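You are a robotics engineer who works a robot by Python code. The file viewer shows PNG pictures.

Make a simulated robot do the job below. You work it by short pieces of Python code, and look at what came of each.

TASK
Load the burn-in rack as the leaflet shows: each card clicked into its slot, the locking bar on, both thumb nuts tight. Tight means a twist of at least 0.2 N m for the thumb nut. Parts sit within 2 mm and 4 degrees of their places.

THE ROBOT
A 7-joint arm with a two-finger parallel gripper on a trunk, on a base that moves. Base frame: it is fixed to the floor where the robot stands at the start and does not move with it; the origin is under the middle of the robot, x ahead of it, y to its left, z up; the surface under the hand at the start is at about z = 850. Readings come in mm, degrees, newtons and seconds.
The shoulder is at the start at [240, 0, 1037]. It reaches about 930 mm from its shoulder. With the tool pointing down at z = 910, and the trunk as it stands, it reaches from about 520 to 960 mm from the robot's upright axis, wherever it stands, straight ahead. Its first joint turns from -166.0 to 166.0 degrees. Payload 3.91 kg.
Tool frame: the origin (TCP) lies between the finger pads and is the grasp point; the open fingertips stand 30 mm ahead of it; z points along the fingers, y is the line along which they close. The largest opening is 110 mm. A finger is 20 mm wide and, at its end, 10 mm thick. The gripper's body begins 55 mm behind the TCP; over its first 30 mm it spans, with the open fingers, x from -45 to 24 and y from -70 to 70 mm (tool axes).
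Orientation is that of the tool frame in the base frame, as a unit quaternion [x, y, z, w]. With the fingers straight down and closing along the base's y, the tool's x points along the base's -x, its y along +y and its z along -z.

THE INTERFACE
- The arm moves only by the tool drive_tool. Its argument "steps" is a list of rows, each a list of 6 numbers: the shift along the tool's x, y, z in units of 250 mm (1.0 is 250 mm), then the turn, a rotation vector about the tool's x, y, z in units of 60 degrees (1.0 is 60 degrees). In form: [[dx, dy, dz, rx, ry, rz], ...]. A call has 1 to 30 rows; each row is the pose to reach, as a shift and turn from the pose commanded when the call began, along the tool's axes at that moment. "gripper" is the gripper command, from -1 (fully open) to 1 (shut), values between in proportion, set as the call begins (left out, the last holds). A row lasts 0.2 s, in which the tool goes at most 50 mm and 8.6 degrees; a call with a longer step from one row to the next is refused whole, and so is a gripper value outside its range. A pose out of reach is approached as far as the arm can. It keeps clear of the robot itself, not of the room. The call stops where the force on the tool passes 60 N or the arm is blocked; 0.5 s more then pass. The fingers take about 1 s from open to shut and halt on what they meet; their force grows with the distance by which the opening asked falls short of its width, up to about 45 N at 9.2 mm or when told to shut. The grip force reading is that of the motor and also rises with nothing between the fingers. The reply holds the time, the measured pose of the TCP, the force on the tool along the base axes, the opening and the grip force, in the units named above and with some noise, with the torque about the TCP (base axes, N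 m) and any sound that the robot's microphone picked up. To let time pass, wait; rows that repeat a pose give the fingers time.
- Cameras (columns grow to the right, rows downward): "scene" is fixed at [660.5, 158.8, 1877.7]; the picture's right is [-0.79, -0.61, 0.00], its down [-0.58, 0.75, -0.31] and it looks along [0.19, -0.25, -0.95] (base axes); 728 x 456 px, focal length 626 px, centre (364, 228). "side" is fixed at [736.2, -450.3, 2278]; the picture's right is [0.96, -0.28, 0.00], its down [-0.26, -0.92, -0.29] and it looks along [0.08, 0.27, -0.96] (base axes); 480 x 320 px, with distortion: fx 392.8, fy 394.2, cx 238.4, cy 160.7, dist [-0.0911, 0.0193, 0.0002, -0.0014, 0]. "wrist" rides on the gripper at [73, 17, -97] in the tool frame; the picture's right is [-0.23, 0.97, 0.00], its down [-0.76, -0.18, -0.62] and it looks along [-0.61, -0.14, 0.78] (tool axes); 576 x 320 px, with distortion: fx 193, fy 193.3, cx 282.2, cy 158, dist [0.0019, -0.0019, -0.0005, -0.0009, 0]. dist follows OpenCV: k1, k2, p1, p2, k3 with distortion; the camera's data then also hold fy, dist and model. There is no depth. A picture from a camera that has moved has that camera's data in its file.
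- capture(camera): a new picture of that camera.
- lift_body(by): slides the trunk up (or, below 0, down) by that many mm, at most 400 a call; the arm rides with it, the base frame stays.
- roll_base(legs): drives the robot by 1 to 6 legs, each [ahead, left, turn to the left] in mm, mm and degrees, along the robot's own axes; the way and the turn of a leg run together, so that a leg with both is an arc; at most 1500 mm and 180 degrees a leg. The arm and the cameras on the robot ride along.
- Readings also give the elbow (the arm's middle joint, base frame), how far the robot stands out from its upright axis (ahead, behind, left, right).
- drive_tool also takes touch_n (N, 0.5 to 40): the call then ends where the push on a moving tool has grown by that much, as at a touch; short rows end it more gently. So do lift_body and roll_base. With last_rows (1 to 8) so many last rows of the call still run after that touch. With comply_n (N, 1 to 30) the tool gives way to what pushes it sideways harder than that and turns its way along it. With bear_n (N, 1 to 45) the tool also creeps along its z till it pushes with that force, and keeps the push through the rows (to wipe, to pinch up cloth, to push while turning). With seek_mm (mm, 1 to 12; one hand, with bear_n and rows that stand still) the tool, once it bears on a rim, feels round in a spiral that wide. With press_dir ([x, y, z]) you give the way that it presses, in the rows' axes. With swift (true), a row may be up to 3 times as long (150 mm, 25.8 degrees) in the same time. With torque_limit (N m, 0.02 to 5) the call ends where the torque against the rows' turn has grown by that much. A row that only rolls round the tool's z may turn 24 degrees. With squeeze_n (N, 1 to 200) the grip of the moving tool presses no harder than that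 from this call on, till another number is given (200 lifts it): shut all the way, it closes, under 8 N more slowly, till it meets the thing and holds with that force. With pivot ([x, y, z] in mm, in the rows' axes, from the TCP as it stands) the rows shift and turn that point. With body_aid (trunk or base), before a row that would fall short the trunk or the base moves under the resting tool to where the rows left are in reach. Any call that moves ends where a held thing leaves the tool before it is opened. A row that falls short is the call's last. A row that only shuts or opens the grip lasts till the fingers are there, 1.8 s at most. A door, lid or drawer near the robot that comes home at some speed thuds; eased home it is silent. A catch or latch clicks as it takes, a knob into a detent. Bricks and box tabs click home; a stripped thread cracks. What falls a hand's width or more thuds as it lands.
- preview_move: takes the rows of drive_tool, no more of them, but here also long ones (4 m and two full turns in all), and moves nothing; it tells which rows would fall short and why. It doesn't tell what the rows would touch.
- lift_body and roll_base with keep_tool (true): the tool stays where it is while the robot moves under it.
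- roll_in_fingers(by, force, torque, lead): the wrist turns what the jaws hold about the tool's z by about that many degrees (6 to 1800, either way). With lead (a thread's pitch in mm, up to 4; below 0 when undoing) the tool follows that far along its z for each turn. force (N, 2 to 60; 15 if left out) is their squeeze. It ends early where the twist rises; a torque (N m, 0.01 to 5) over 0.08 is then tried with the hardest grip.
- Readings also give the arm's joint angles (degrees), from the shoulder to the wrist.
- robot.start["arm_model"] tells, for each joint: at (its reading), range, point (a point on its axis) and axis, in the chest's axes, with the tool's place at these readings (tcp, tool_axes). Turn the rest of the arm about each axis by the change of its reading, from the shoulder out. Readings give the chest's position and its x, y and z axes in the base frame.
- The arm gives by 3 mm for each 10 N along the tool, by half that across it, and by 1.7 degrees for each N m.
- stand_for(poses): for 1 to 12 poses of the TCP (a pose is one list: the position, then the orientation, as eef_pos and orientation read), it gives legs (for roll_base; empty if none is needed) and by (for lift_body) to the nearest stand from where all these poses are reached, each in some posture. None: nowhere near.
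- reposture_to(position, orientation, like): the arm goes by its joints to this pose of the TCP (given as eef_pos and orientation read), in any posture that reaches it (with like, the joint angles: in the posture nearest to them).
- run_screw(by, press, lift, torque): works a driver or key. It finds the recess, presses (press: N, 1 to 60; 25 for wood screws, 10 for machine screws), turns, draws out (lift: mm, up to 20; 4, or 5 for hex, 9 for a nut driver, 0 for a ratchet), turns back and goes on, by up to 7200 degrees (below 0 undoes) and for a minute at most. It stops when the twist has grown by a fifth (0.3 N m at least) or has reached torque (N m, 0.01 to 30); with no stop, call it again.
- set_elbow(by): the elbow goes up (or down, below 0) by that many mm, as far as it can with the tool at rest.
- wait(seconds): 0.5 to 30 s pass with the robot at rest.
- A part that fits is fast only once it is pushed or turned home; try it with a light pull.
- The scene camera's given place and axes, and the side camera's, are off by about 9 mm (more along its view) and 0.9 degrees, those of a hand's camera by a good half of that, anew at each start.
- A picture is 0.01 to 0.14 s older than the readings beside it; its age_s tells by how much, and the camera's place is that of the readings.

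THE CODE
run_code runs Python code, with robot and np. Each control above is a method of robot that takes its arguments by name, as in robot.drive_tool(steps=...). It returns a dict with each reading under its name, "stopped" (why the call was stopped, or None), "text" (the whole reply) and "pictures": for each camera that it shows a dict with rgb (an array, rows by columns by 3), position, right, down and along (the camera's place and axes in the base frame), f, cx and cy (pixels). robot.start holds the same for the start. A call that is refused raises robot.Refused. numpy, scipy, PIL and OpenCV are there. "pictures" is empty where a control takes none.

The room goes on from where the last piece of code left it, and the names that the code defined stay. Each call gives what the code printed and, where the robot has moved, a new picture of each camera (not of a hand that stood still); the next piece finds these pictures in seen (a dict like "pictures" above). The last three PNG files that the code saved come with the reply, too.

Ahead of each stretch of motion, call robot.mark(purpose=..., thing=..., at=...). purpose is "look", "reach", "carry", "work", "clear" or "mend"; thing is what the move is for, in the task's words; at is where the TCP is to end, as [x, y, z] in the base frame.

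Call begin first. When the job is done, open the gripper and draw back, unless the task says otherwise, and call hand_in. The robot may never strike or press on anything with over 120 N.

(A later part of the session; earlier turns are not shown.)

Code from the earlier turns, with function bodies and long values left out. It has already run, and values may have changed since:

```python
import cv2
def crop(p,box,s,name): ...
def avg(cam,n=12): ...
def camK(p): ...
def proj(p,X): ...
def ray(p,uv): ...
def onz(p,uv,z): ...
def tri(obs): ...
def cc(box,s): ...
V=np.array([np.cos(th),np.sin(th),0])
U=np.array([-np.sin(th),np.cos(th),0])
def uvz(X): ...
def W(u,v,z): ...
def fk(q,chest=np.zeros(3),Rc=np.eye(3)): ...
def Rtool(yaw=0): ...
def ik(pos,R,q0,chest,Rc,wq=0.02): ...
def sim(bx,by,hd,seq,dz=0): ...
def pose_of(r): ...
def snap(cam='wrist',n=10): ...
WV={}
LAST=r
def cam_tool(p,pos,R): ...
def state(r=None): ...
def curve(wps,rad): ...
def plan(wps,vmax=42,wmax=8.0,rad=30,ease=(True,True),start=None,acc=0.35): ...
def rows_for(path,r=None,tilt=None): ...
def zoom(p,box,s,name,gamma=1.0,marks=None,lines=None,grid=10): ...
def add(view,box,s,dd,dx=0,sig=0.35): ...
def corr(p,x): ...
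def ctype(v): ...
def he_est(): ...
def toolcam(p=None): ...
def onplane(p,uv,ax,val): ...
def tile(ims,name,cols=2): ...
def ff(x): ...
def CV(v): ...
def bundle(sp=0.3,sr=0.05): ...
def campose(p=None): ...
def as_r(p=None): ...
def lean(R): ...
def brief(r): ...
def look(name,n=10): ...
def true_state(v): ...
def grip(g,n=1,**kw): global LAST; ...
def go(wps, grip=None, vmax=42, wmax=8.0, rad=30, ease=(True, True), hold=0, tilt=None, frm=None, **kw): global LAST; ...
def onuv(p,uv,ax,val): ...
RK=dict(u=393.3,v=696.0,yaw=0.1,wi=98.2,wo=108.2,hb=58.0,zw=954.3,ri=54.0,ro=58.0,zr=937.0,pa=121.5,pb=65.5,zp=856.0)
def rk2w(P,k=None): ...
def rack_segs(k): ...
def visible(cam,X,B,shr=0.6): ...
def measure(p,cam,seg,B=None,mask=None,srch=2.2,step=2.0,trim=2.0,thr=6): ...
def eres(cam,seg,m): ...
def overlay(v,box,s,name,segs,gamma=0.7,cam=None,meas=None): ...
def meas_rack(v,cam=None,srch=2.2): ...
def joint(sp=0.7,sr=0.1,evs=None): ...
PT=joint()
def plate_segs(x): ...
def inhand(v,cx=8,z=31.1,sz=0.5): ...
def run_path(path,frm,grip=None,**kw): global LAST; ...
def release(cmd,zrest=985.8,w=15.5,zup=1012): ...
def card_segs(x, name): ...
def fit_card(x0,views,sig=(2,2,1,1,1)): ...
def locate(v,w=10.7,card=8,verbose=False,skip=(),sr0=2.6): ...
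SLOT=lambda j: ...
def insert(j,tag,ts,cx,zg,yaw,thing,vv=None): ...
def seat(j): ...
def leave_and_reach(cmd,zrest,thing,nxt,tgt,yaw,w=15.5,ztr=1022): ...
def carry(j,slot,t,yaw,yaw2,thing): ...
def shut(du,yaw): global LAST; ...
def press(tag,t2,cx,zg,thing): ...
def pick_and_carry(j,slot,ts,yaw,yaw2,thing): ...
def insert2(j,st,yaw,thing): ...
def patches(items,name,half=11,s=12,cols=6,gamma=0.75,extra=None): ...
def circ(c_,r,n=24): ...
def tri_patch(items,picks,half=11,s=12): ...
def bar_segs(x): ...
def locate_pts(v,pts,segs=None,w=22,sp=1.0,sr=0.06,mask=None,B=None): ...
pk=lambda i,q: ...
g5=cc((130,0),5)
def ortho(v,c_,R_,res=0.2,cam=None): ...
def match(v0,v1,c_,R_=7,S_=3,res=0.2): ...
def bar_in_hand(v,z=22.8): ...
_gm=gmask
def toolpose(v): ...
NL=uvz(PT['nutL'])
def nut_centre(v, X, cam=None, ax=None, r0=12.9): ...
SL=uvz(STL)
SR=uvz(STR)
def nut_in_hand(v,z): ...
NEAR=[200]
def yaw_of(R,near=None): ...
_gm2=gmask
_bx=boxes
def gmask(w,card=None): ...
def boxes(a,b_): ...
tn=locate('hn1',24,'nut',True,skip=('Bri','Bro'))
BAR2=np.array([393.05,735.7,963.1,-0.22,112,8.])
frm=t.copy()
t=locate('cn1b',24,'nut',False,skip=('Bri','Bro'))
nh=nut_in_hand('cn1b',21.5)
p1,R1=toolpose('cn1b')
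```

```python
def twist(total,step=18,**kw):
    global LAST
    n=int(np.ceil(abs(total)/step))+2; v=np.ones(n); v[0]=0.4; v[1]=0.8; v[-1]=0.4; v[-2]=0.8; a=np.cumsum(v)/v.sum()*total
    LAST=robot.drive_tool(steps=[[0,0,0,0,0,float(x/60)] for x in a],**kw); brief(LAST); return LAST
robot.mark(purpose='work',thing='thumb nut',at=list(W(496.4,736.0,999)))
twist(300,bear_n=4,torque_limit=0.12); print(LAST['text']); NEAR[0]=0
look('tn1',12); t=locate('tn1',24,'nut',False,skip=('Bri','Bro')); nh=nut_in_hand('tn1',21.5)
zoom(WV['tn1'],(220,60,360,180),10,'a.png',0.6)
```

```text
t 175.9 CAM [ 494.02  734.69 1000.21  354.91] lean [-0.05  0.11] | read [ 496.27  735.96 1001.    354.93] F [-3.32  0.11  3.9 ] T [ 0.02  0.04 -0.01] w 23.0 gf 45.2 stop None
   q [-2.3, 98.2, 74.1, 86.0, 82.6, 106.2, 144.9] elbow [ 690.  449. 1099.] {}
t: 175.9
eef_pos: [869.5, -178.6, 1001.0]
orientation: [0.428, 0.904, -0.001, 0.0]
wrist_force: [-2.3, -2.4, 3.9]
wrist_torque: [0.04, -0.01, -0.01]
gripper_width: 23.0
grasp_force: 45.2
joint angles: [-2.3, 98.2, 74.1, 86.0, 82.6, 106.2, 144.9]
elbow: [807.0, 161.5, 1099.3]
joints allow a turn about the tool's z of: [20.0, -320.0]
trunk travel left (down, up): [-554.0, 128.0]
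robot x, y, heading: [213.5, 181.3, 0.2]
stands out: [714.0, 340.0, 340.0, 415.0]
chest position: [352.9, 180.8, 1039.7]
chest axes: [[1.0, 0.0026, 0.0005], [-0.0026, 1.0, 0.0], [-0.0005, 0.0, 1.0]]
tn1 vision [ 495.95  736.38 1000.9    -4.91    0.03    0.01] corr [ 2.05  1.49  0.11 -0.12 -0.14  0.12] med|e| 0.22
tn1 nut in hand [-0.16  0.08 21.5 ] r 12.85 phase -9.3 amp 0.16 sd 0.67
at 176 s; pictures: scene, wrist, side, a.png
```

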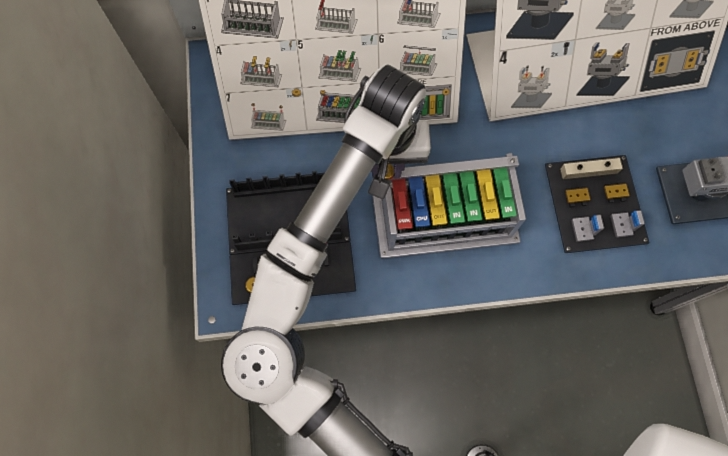

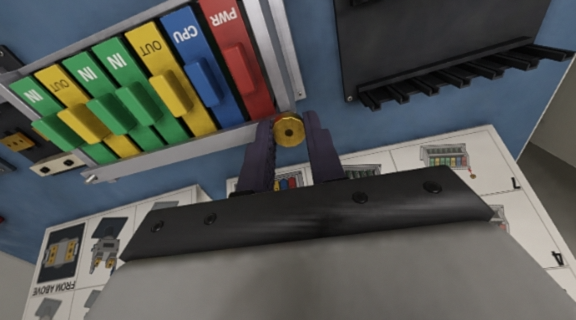

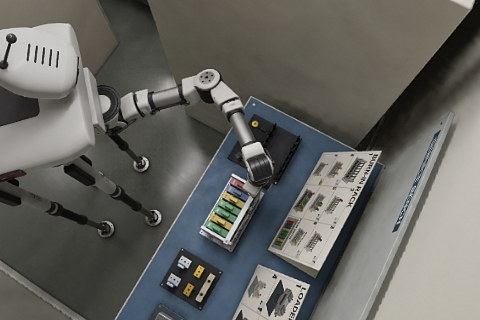

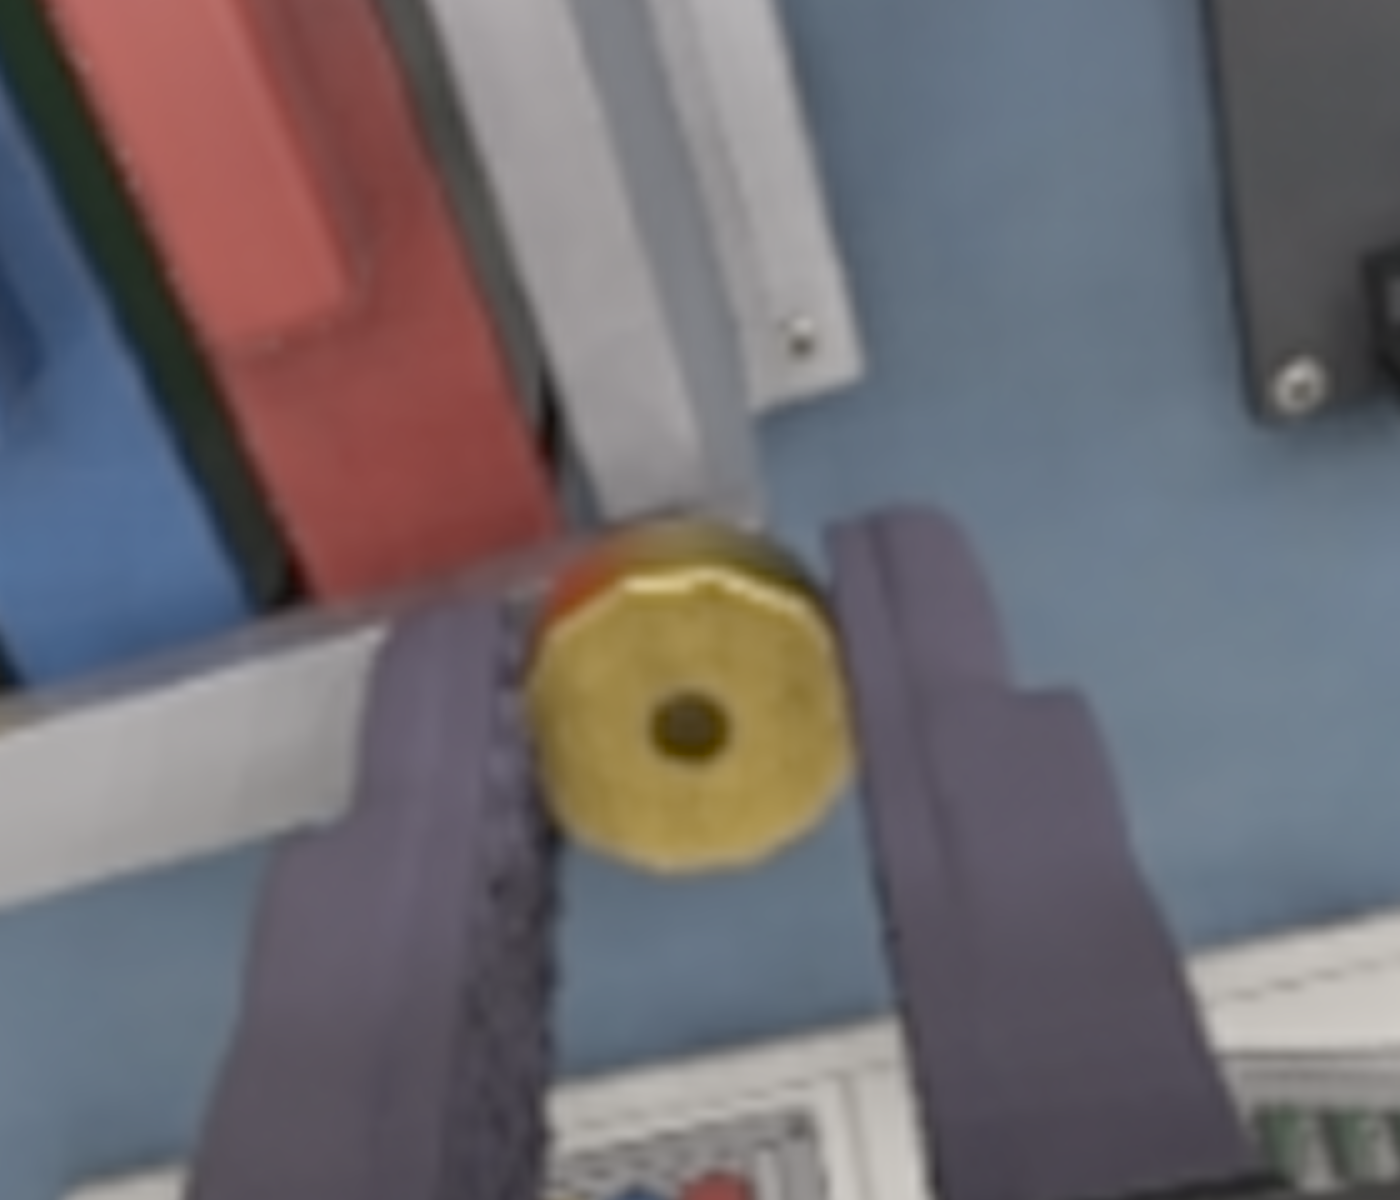

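```python
LAST=robot.roll_in_fingers(by=1440,force=15,torque=0.3,lead=1.0); print(LAST['text']); brief(LAST)
NEAR[0]=120; look('rn1',12); t=locate('rn1',LAST['gripper_width'],'nut',False,skip=('Bri','Bro'))
zoom(WV['rn1'],(220,60,360,180),10,'a.png',0.6)
```

```text
t: 234.4
eef_pos: [869.7, -179.3, 998.0]
orientation: [0.437, 0.9, -0.007, 0.005]
wrist_force: [0.6, -0.4, -0.9]
mean force: [-0.27, -0.08, 0.02]
wrist_torque: [-0.02, -0.03, 0.01]
gripper_width: 37.8
grasp_force: 0.1
joint angles: [-3.6, 101.0, 77.5, 86.7, 79.6, 102.0, 146.4]
elbow: [804.1, 168.7, 1116.7]
trunk travel left (down, up): [-554.0, 128.0]
robot x, y, heading: [213.5, 181.3, 0.2]
stands out: [714.0, 340.0, 340.0, 414.0]
chest position: [353.2, 180.8, 1039.6]
chest axes: [[1.0, 0.0025, 0.0], [-0.0025, 1.0, 0.0], [0.0, 0.0, 1.0]]
fingers rolled: 900.0
strokes: 6
t 234.4 CAM [495.88 734.94 998.15  -6.17] lean [-0.54  0.84] | read [495.93 736.6  998.    -6.19] F [ 0.15  0.71 -0.9 ] T [-0.04  0.01  0.01] w 37.8 gf 0.1 stop None
   q [-3.6, 101.0, 77.5, 86.7, 79.6, 102.0, 146.4] elbow [ 693.  442. 1117.] {'mean force': [-0.27, -0.08, 0.02], 'fingers rolled': 900.0, 'strokes': 6}
rn1 vision [496.4  736.26 997.51  -6.18  -0.44   0.8 ] corr [ 0.8   0.59  1.19 -0.07 -0.05 -0.06] med|e| 0.30
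at 234 s; pictures: scene, wrist, side, a.png
```

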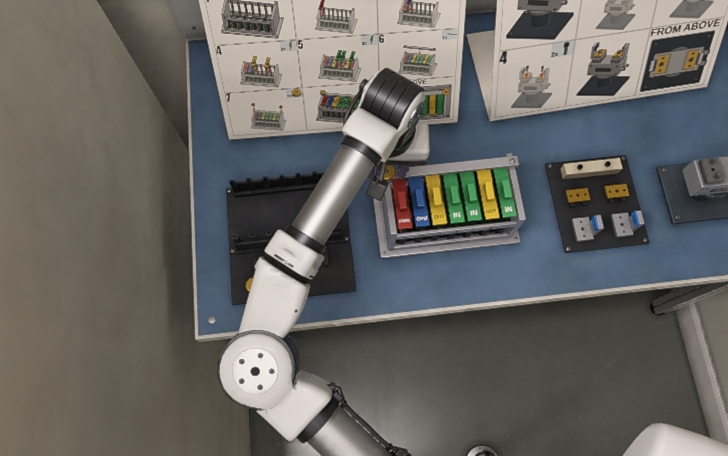

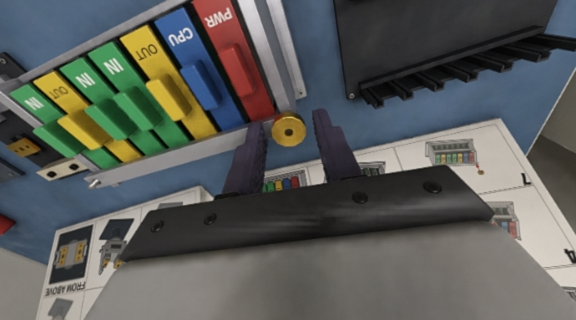

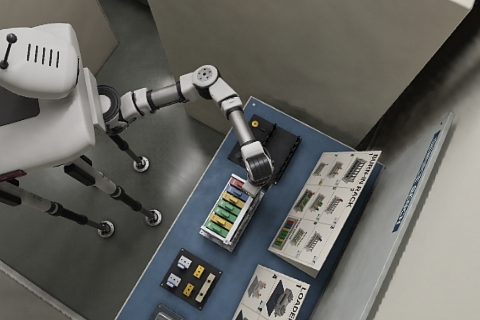

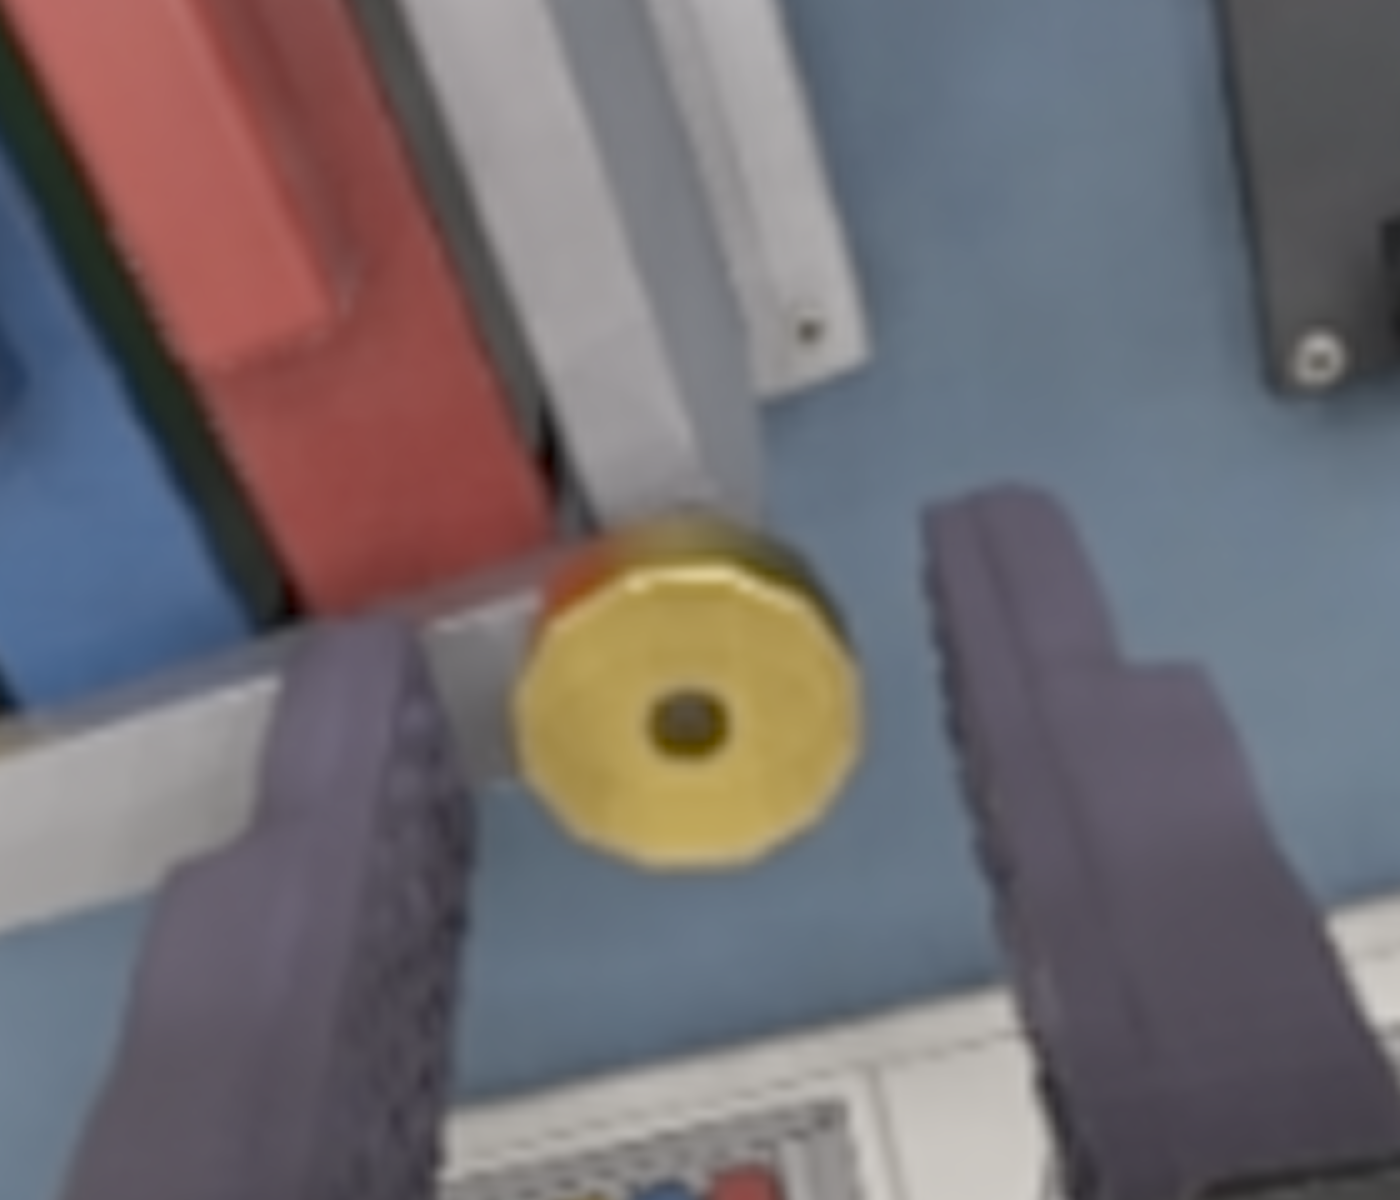

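```python
def nut_z(v,S,z0=977):
    q=nut_centre(v,W(S[0],S[1],z0)); c_,d_=ray(CV(v),q[0]); c_=uvz(c_); d_=uvz(d_)
    s=((S[:2]-c_[:2])@d_[:2])/(d_[:2]@d_[:2]); X=c_+s*d_; print(v,'nut top',X,'r %.2f phase %.1f'%q[2:4]); return X[2]
for v in('cn1b','tn1','rn1'): nut_z(v,SL)
cam=CV('rn1'); ax=np.array([W(SL[0],SL[1],z) for z in (976,972,968,964)])
zoom(WV['rn1'],(255,100,320,155),20,'a.png',0.7,marks=proj(cam,ax-V*12.7+U*2),lines=[proj(cam,s) for s in bar_segs(BAR2).values()])
overlay('rn1',(60,110,320,210),6,'b.png',bar_segs(BAR2),0.7)
```

```text
cn1b nut top [496.28 735.67 979.93] r 13.09 phase -6.2
tn1 nut top [496.15 736.06 980.22] r 13.09 phase -4.3
rn1 nut top [496.37 736.11 976.46] r 12.86 phase 0.1
at 234 s; pictures: a.png, b.png
```

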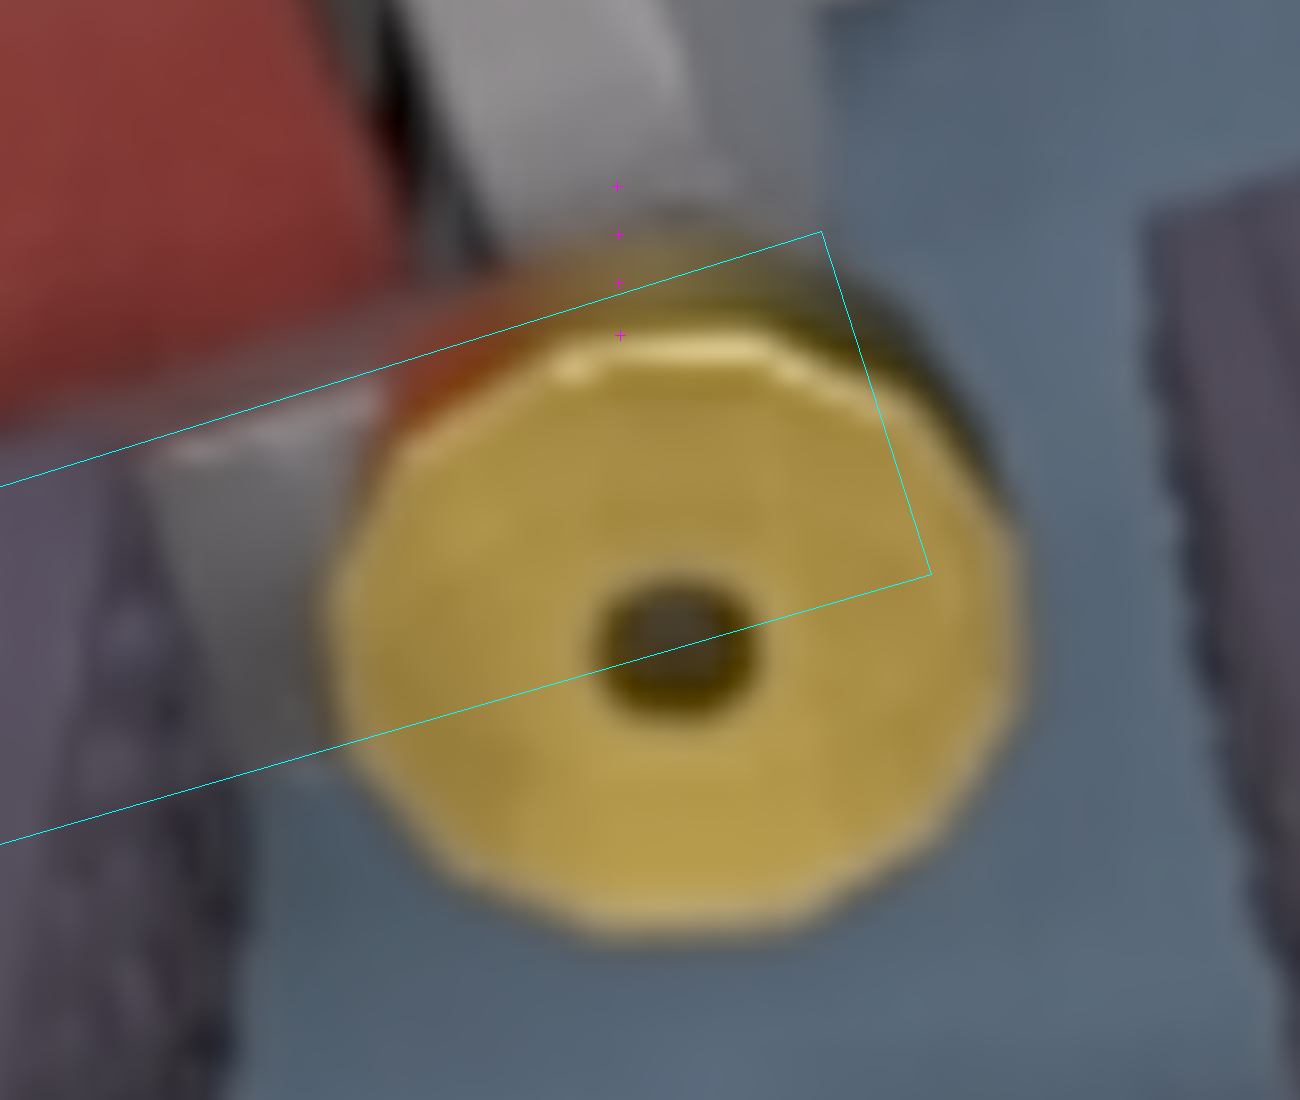

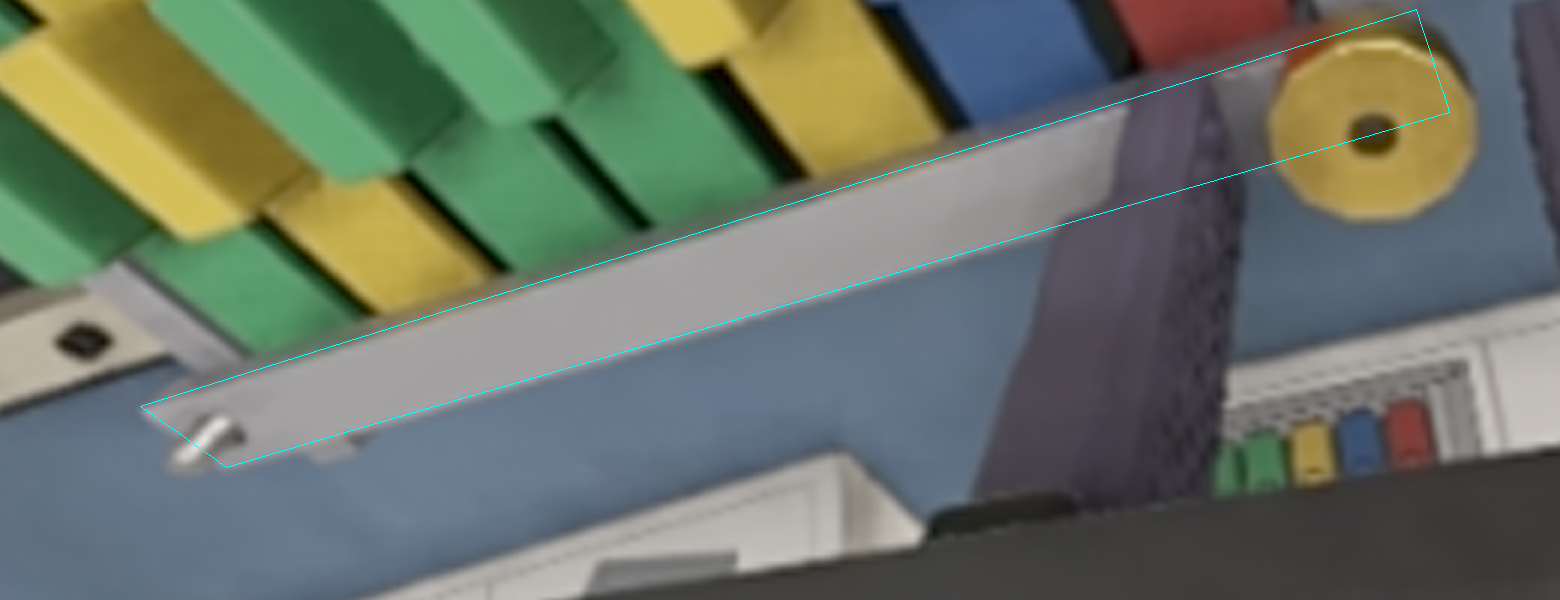

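```python
LAST=robot.roll_in_fingers(by=720,force=15,torque=0.3,lead=1.0); print(LAST['text']); brief(LAST)
look('rn1b',12); t=locate('rn1b',LAST['gripper_width'],'nut',False,skip=('Bri','Bro')); nut_z('rn1b',SL,975)
zoom(WV['rn1b'],(220,60,360,180),10,'a.png',0.6)
```

```text
t: 279.9
eef_pos: [868.7, -178.7, 996.4]
orientation: [-0.28, 0.96, -0.006, -0.003]
wrist_force: [0.3, 0.5, -0.3]
mean force: [0.0, -0.05, 0.16]
wrist_torque: [0.0, 0.02, 0.01]
gripper_width: 37.8
grasp_force: 0.1
joint angles: [-4.3, 105.7, 82.5, 86.5, 74.3, 97.5, 63.1]
elbow: [800.9, 175.6, 1144.5]
trunk travel left (down, up): [-554.0, 128.0]
robot x, y, heading: [213.5, 181.3, 0.2]
stands out: [706.0, 340.0, 340.0, 421.0]
chest position: [353.2, 180.8, 1039.6]
chest axes: [[1.0, 0.0025, 0.0], [-0.0025, 1.0, 0.0], [0.0, 0.0, 1.0]]
fingers rolled: 271.0
strokes: 5
stopped: the twist at the wrist rose to the torque asked for
t 279.9 CAM [495.06 735.98 996.08  78.18] lean [-0.67  0.36] | read [495.63 735.47 996.4   78.12] F [ 0.56 -0.15 -0.3 ] T [ 0.01 -0.01  0.01] w 37.8 gf 0.1 stop the twist at the wrist rose to the torque asked for
   q [-4.3, 105.7, 82.5, 86.5, 74.3, 97.5, 63.1] elbow [ 695.  435. 1144.] {'mean force': [0.0, -0.05, 0.16], 'fingers rolled': 271.0, 'strokes': 5}
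rn1b vision [495.95 735.85 996.81  78.17  -0.66   0.36] corr [ 0.47  1.01 -0.12  0.02 -0.   -0.01] med|e| 0.39
rn1b nut top [496.48 735.91 976.26] r 12.93 phase -13.1
at 280 s; pictures: scene, wrist, side, a.png
```

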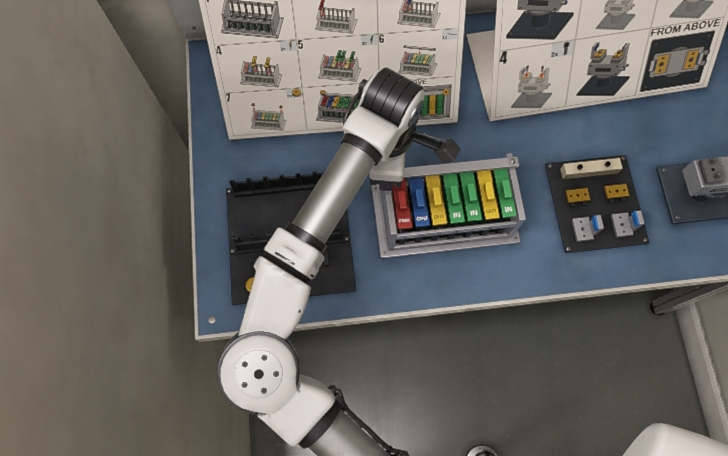

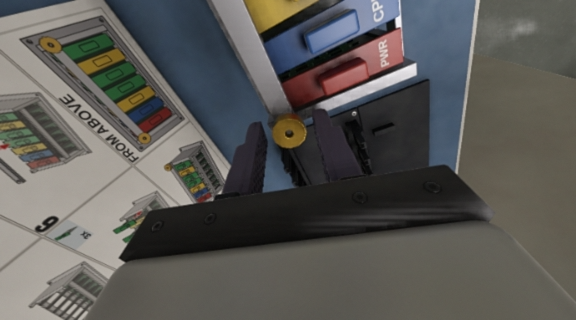

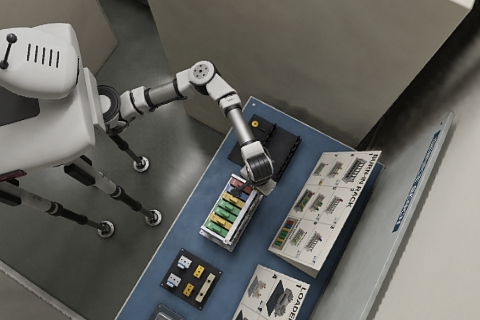

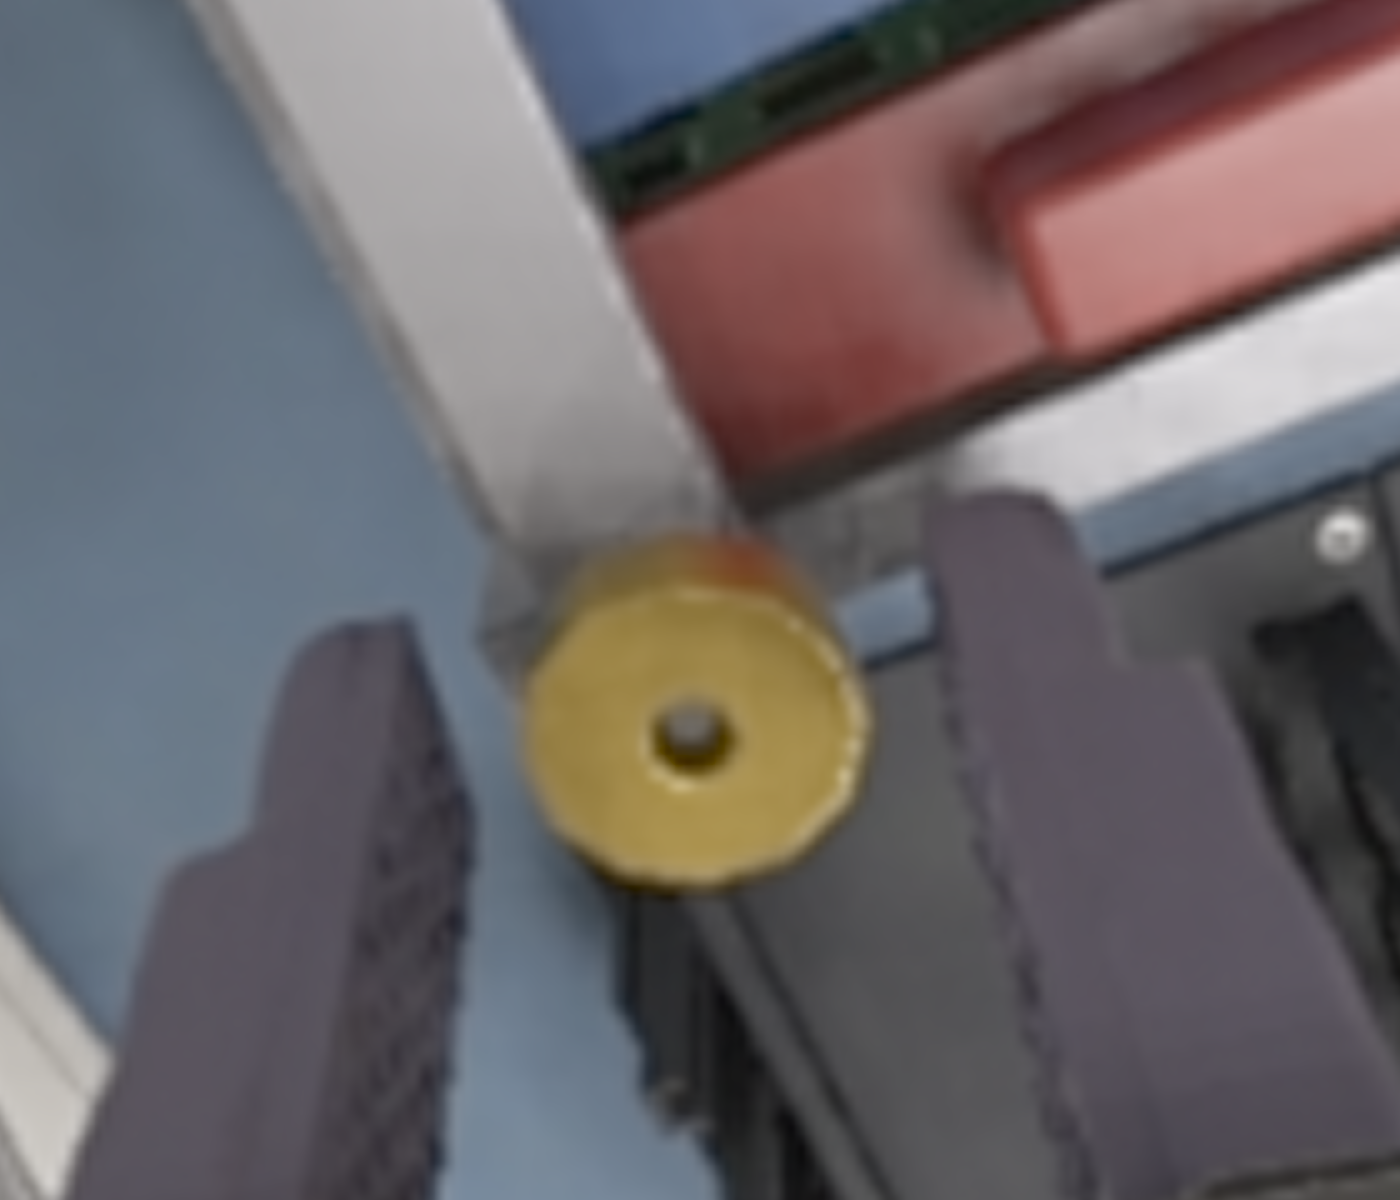

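```python
NEAR[0]=140
robot.mark(purpose='clear',thing='thumb nut',at=list(W(496,736,1016)))
go([(None,None,1014,None)],vmax=12,ease=(True,False))
robot.mark(purpose='reach',thing='second thumb nut',at=list(W(NL[0],NL[1],889.5)))
go([(None,None,1024,None),(660,640,1015,165),(NL[0],NL[1],955,199.3),(NL[0],NL[1],910,199.3)],vmax=34,wmax=8.4,rad=[5,45,20]); look('an2',16)
WV['scene9']=snap('scene',16)
zoom(WV['an2'],(130,0,450,190),5,'a.png',0.6,lines=[proj(CV('an2'),circ(W(*NL),13))])
zoom(WV['scene9'],(365,140,535,260),9,'b.png',0.8)
```

```text
t 280.9 CAM [ 494.66  735.37 1015.11   78.23] lean [-0.02 -0.05] | read [ 495.13  734.84 1014.7    78.12] F [-0.7   0.29 -0.6 ] T [-0.01  0.01  0.  ] w 37.8 gf 0.0 stop None
   q [-3.6, 107.3, 81.7, 85.0, 73.1, 99.4, 63.5] elbow [ 690.  437. 1151.] {}
t 284.9 CAM [736.4  601.05 910.43 199.63] lean [-0.04  0.03] | read [734.59 601.51 911.1  199.7 ] F [-0.64 -0.06  0.1 ] T [-0.06  0.    0.  ] w 37.8 gf 0.1 stop None
   q [-40.5, 106.1, 91.8, 102.0, 74.6, 84.8, -34.4] elbow [ 797.  245. 1136.] {}
at 285 s; pictures: scene, wrist, side, a.png, b.png
```

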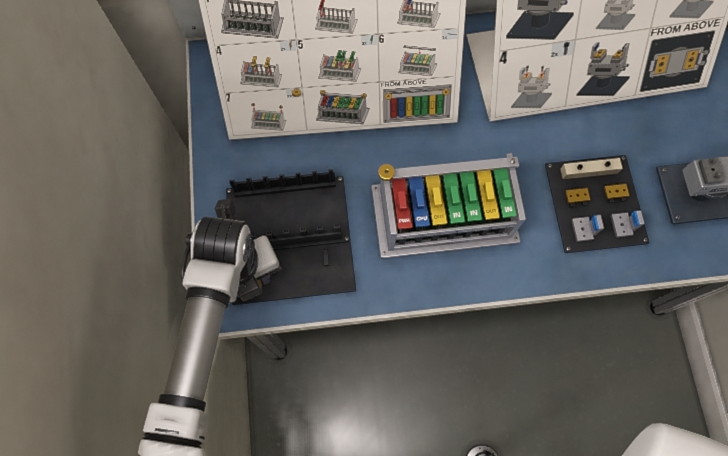

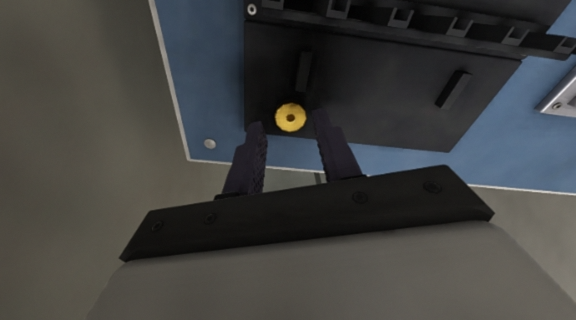

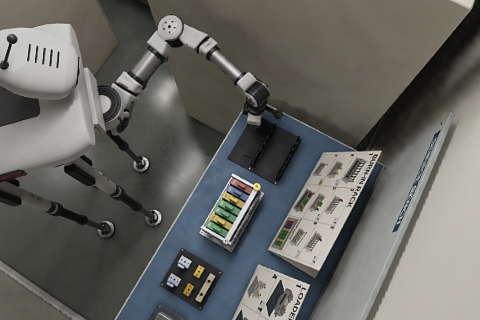

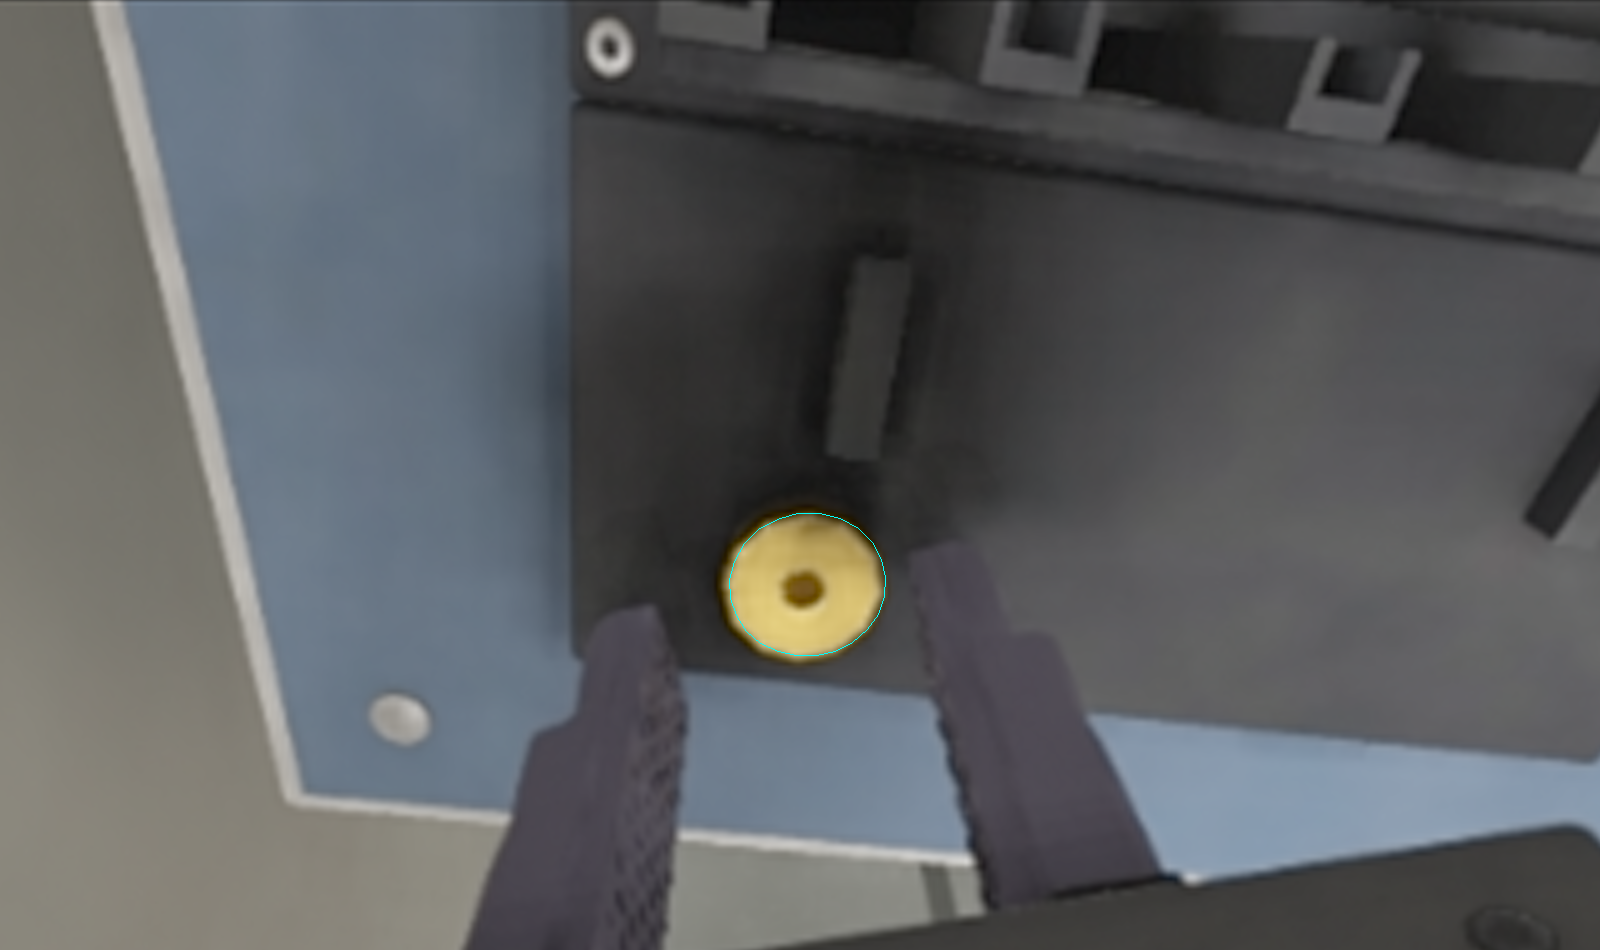

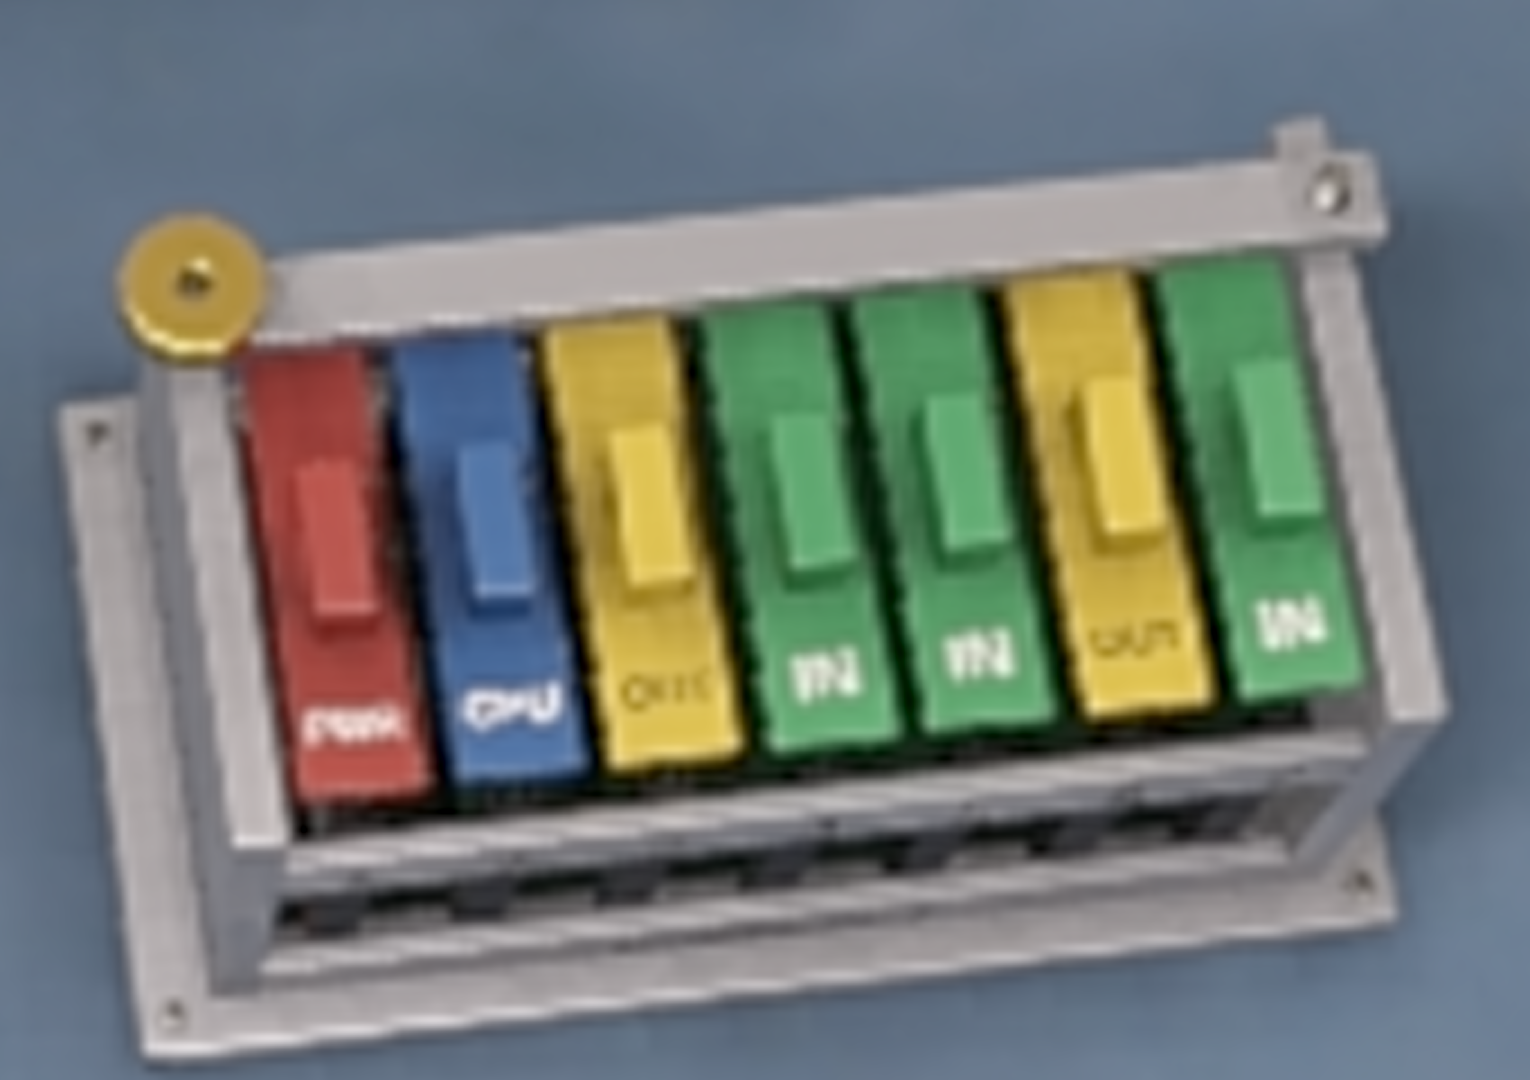

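```python
NEAR[0]=200
qL=nut_centre('an2',W(*NL)); print(qL[2:])
q2,d_,sc_=match('an1','an2',PT['rsFL'],6); print(d_,sc_)
ts=locate_pts('an2',[(W(*NL),qL[0]),(PT['ssFL'],np.array(g5(610,46))),(PT['rsFL'],q2)])
frm=ts.copy(); frm[4:]*=0.7; frm[:2]+=0.15*(NL[:2]-ts[:2])
yw=180+((-(qL[3]+15))-180)%30; print('flat yaw',yw)
yw=yw if abs(yw-199.3)<6 else 199.3
go([(NL[0],NL[1],905,yw),(NL[0],NL[1],889.5,yw)],vmax=5,rad=3,frm=frm,touch_n=4); look('gn2',12)
qL=nut_centre('gn2',W(*NL)); q2,d_,sc_=match('an2','gn2',PT['ssFL'],5); print(d_,sc_)
q3,d_,sc_=match('an2','gn2',W(729,625,865),6); print(d_,sc_)
tg=locate_pts('gn2',[(W(*NL),qL[0]),(PT['ssFL'],q2),(W(729,625,865),q3)])
p0,R0=toolpose('gn2'); nh=R0.inv().apply(W(*NL)-p0); print('nut in tool',nh); nut_in_hand('gn2',nh[2])
```

```text
(np.float64(12.68430639555809), np.float64(-3.1936604730014877), np.float64(0.1631100664492109), np.float64(0.20675562864906724))
[-2.43 -0.18] 0.82432294
an2 vision [735.39 600.54 908.44 199.64  -0.02   0.03] corr [ 0.97 -0.75  1.94 -0.    0.01  0.02] pt res [-0.1  0.   0.2  0.1 -0.1 -0.2] {}
flat yaw 198.1936604730015
t 286.6 CAM [733.92 605.66 890.72 198.33] lean [-0.07  0.19] | read [733.28 604.99 892.   198.31] F [-0.71 -0.28  0.9 ] T [ 0.02 -0.02  0.  ] w 37.8 gf 0.0 stop None
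   q [-39.8, 104.7, 93.4, 102.2, 76.3, 83.5, -33.8] elbow [ 798.  252. 1126.] {}
[0.05 1.71] 0.9842985
[-0.28  1.53] 0.9349083
gn2 vision [734.09 603.94 890.1  198.32  -0.07   0.18] corr [-0.31  0.91  1.54  0.01  0.01 -0.01] pt res [-0.2 -0.1  0.2  0.1 -0.1  0.1] {}
nut in tool [-0.55 -0.12 21.68]
gn2 nut in hand [-0.67  0.   21.68] r 12.59 phase 14.0 amp 0.15 sd 0.21
at 287 s; pictures: scene, wrist, side
```

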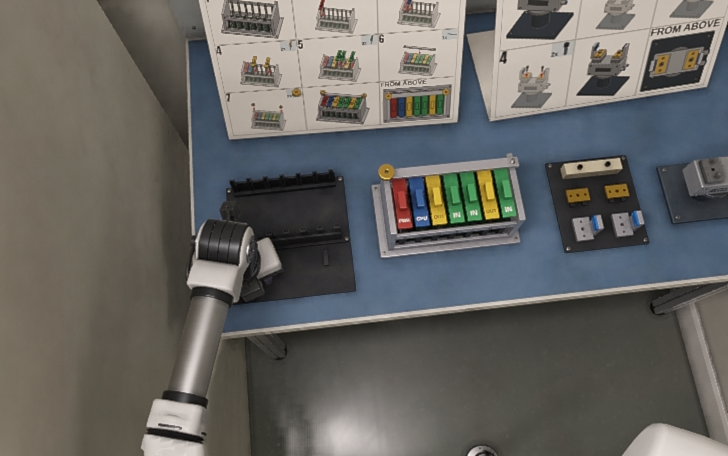

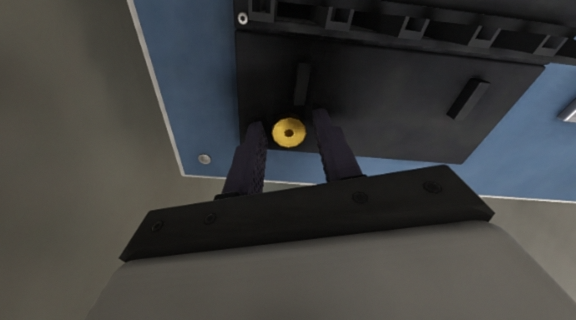

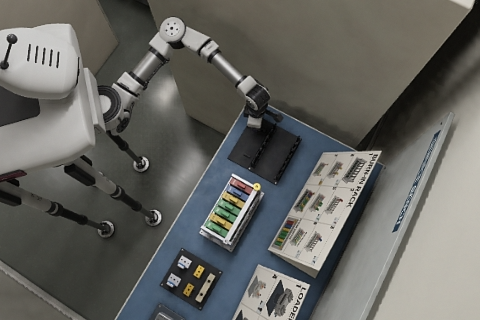

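```python
grip(1); look('gn2c',12); nh=nut_in_hand('gn2c',21.7)
if 22<LAST['gripper_width']<26:
    robot.mark(purpose='carry',thing='second thumb nut',at=list(W(SR[0],SR[1],1001.5)))
    go([(None,None,975,200),(620,645,1030,220),(SR[0]+0.5,SR[1],1030,278),(SR[0]+0.5,SR[1],1014,278)],vmax=34,wmax=8.0,rad=[40,45,8],hold=1); NEAR[0]=260; look('hn2',16)
    nh=nut_in_hand('hn2',21.7); tn=locate('hn2',24,'nut',True,skip=('Bri','Bro'))
    p1,R1=toolpose('hn2'); print('nut bottom centre',uvz(R1.apply([nh[0],nh[1],34])+p1),'stud',SR)
    overlay('hn2',(130,0,450,190),5,'a.png',rack_segs(RK),0.7)
```

```text
t 287.4 CAM [733.01 603.99 891.84 197.87] lean [-0.16  0.18] | read [733.28 604.99 891.9  197.94] F [-0.14  0.14  0.3 ] T [-0.02  0.01 -0.02] w 24.1 gf 45.4 stop None
   q [-39.8, 104.7, 93.4, 102.2, 76.3, 83.5, -33.3] elbow [ 798.  252. 1126.] {'mean force': [-0.34, 0.24, 0.08]}
gn2c nut in hand [-1.05  0.21 21.7 ] r 12.51 phase 14.0 amp 0.11 sd 0.36
t 291.7 CAM [ 289.19  737.42 1012.64  278.3 ] lean [ 0.1  -0.04] | read [ 289.03  737.78 1012.1   278.32] F [ 0.28 -0.14 -1.1 ] T [0.   0.01 0.02] w 24.1 gf 45.1 stop None
   q [20.6, 114.6, 92.7, 78.7, 65.4, 92.5, -151.7] elbow [ 559.  499. 1188.] {}
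hn2 nut in hand [-0.94  0.14 21.7 ] r 12.79 phase 14.3 amp 0.14 sd 0.71
hn2 vision [ 289.23  738.67 1012.14  278.33    0.17   -0.07] corr [ 1.26 -0.27  0.3  -0.07  0.    0.04] med|e| 0.39
{'Lwo': -0.03, 'LwF': 0.5, 'Rwi': -0.09, 'Rwo': 0.21, 'RwF': -0.51, 'Bpl': -0.7, 'Fri': 0.96, 'Fro': 0.41, 'r6l': -0.37, 'r6r': 0.11, 'r6B': -0.05, 'r6F': 0.31, 'r5r': 0.53, 'r5B': 0.7, 'r5F': -0.49, 'r7l': -0.09, 'r7r': 0.31, 'r7F': -0.49}
nut bottom centre [288.42 738.91 978.14] stud [289.7  735.27 971.82]
at 292 s; pictures: scene, wrist, side, a.png
```

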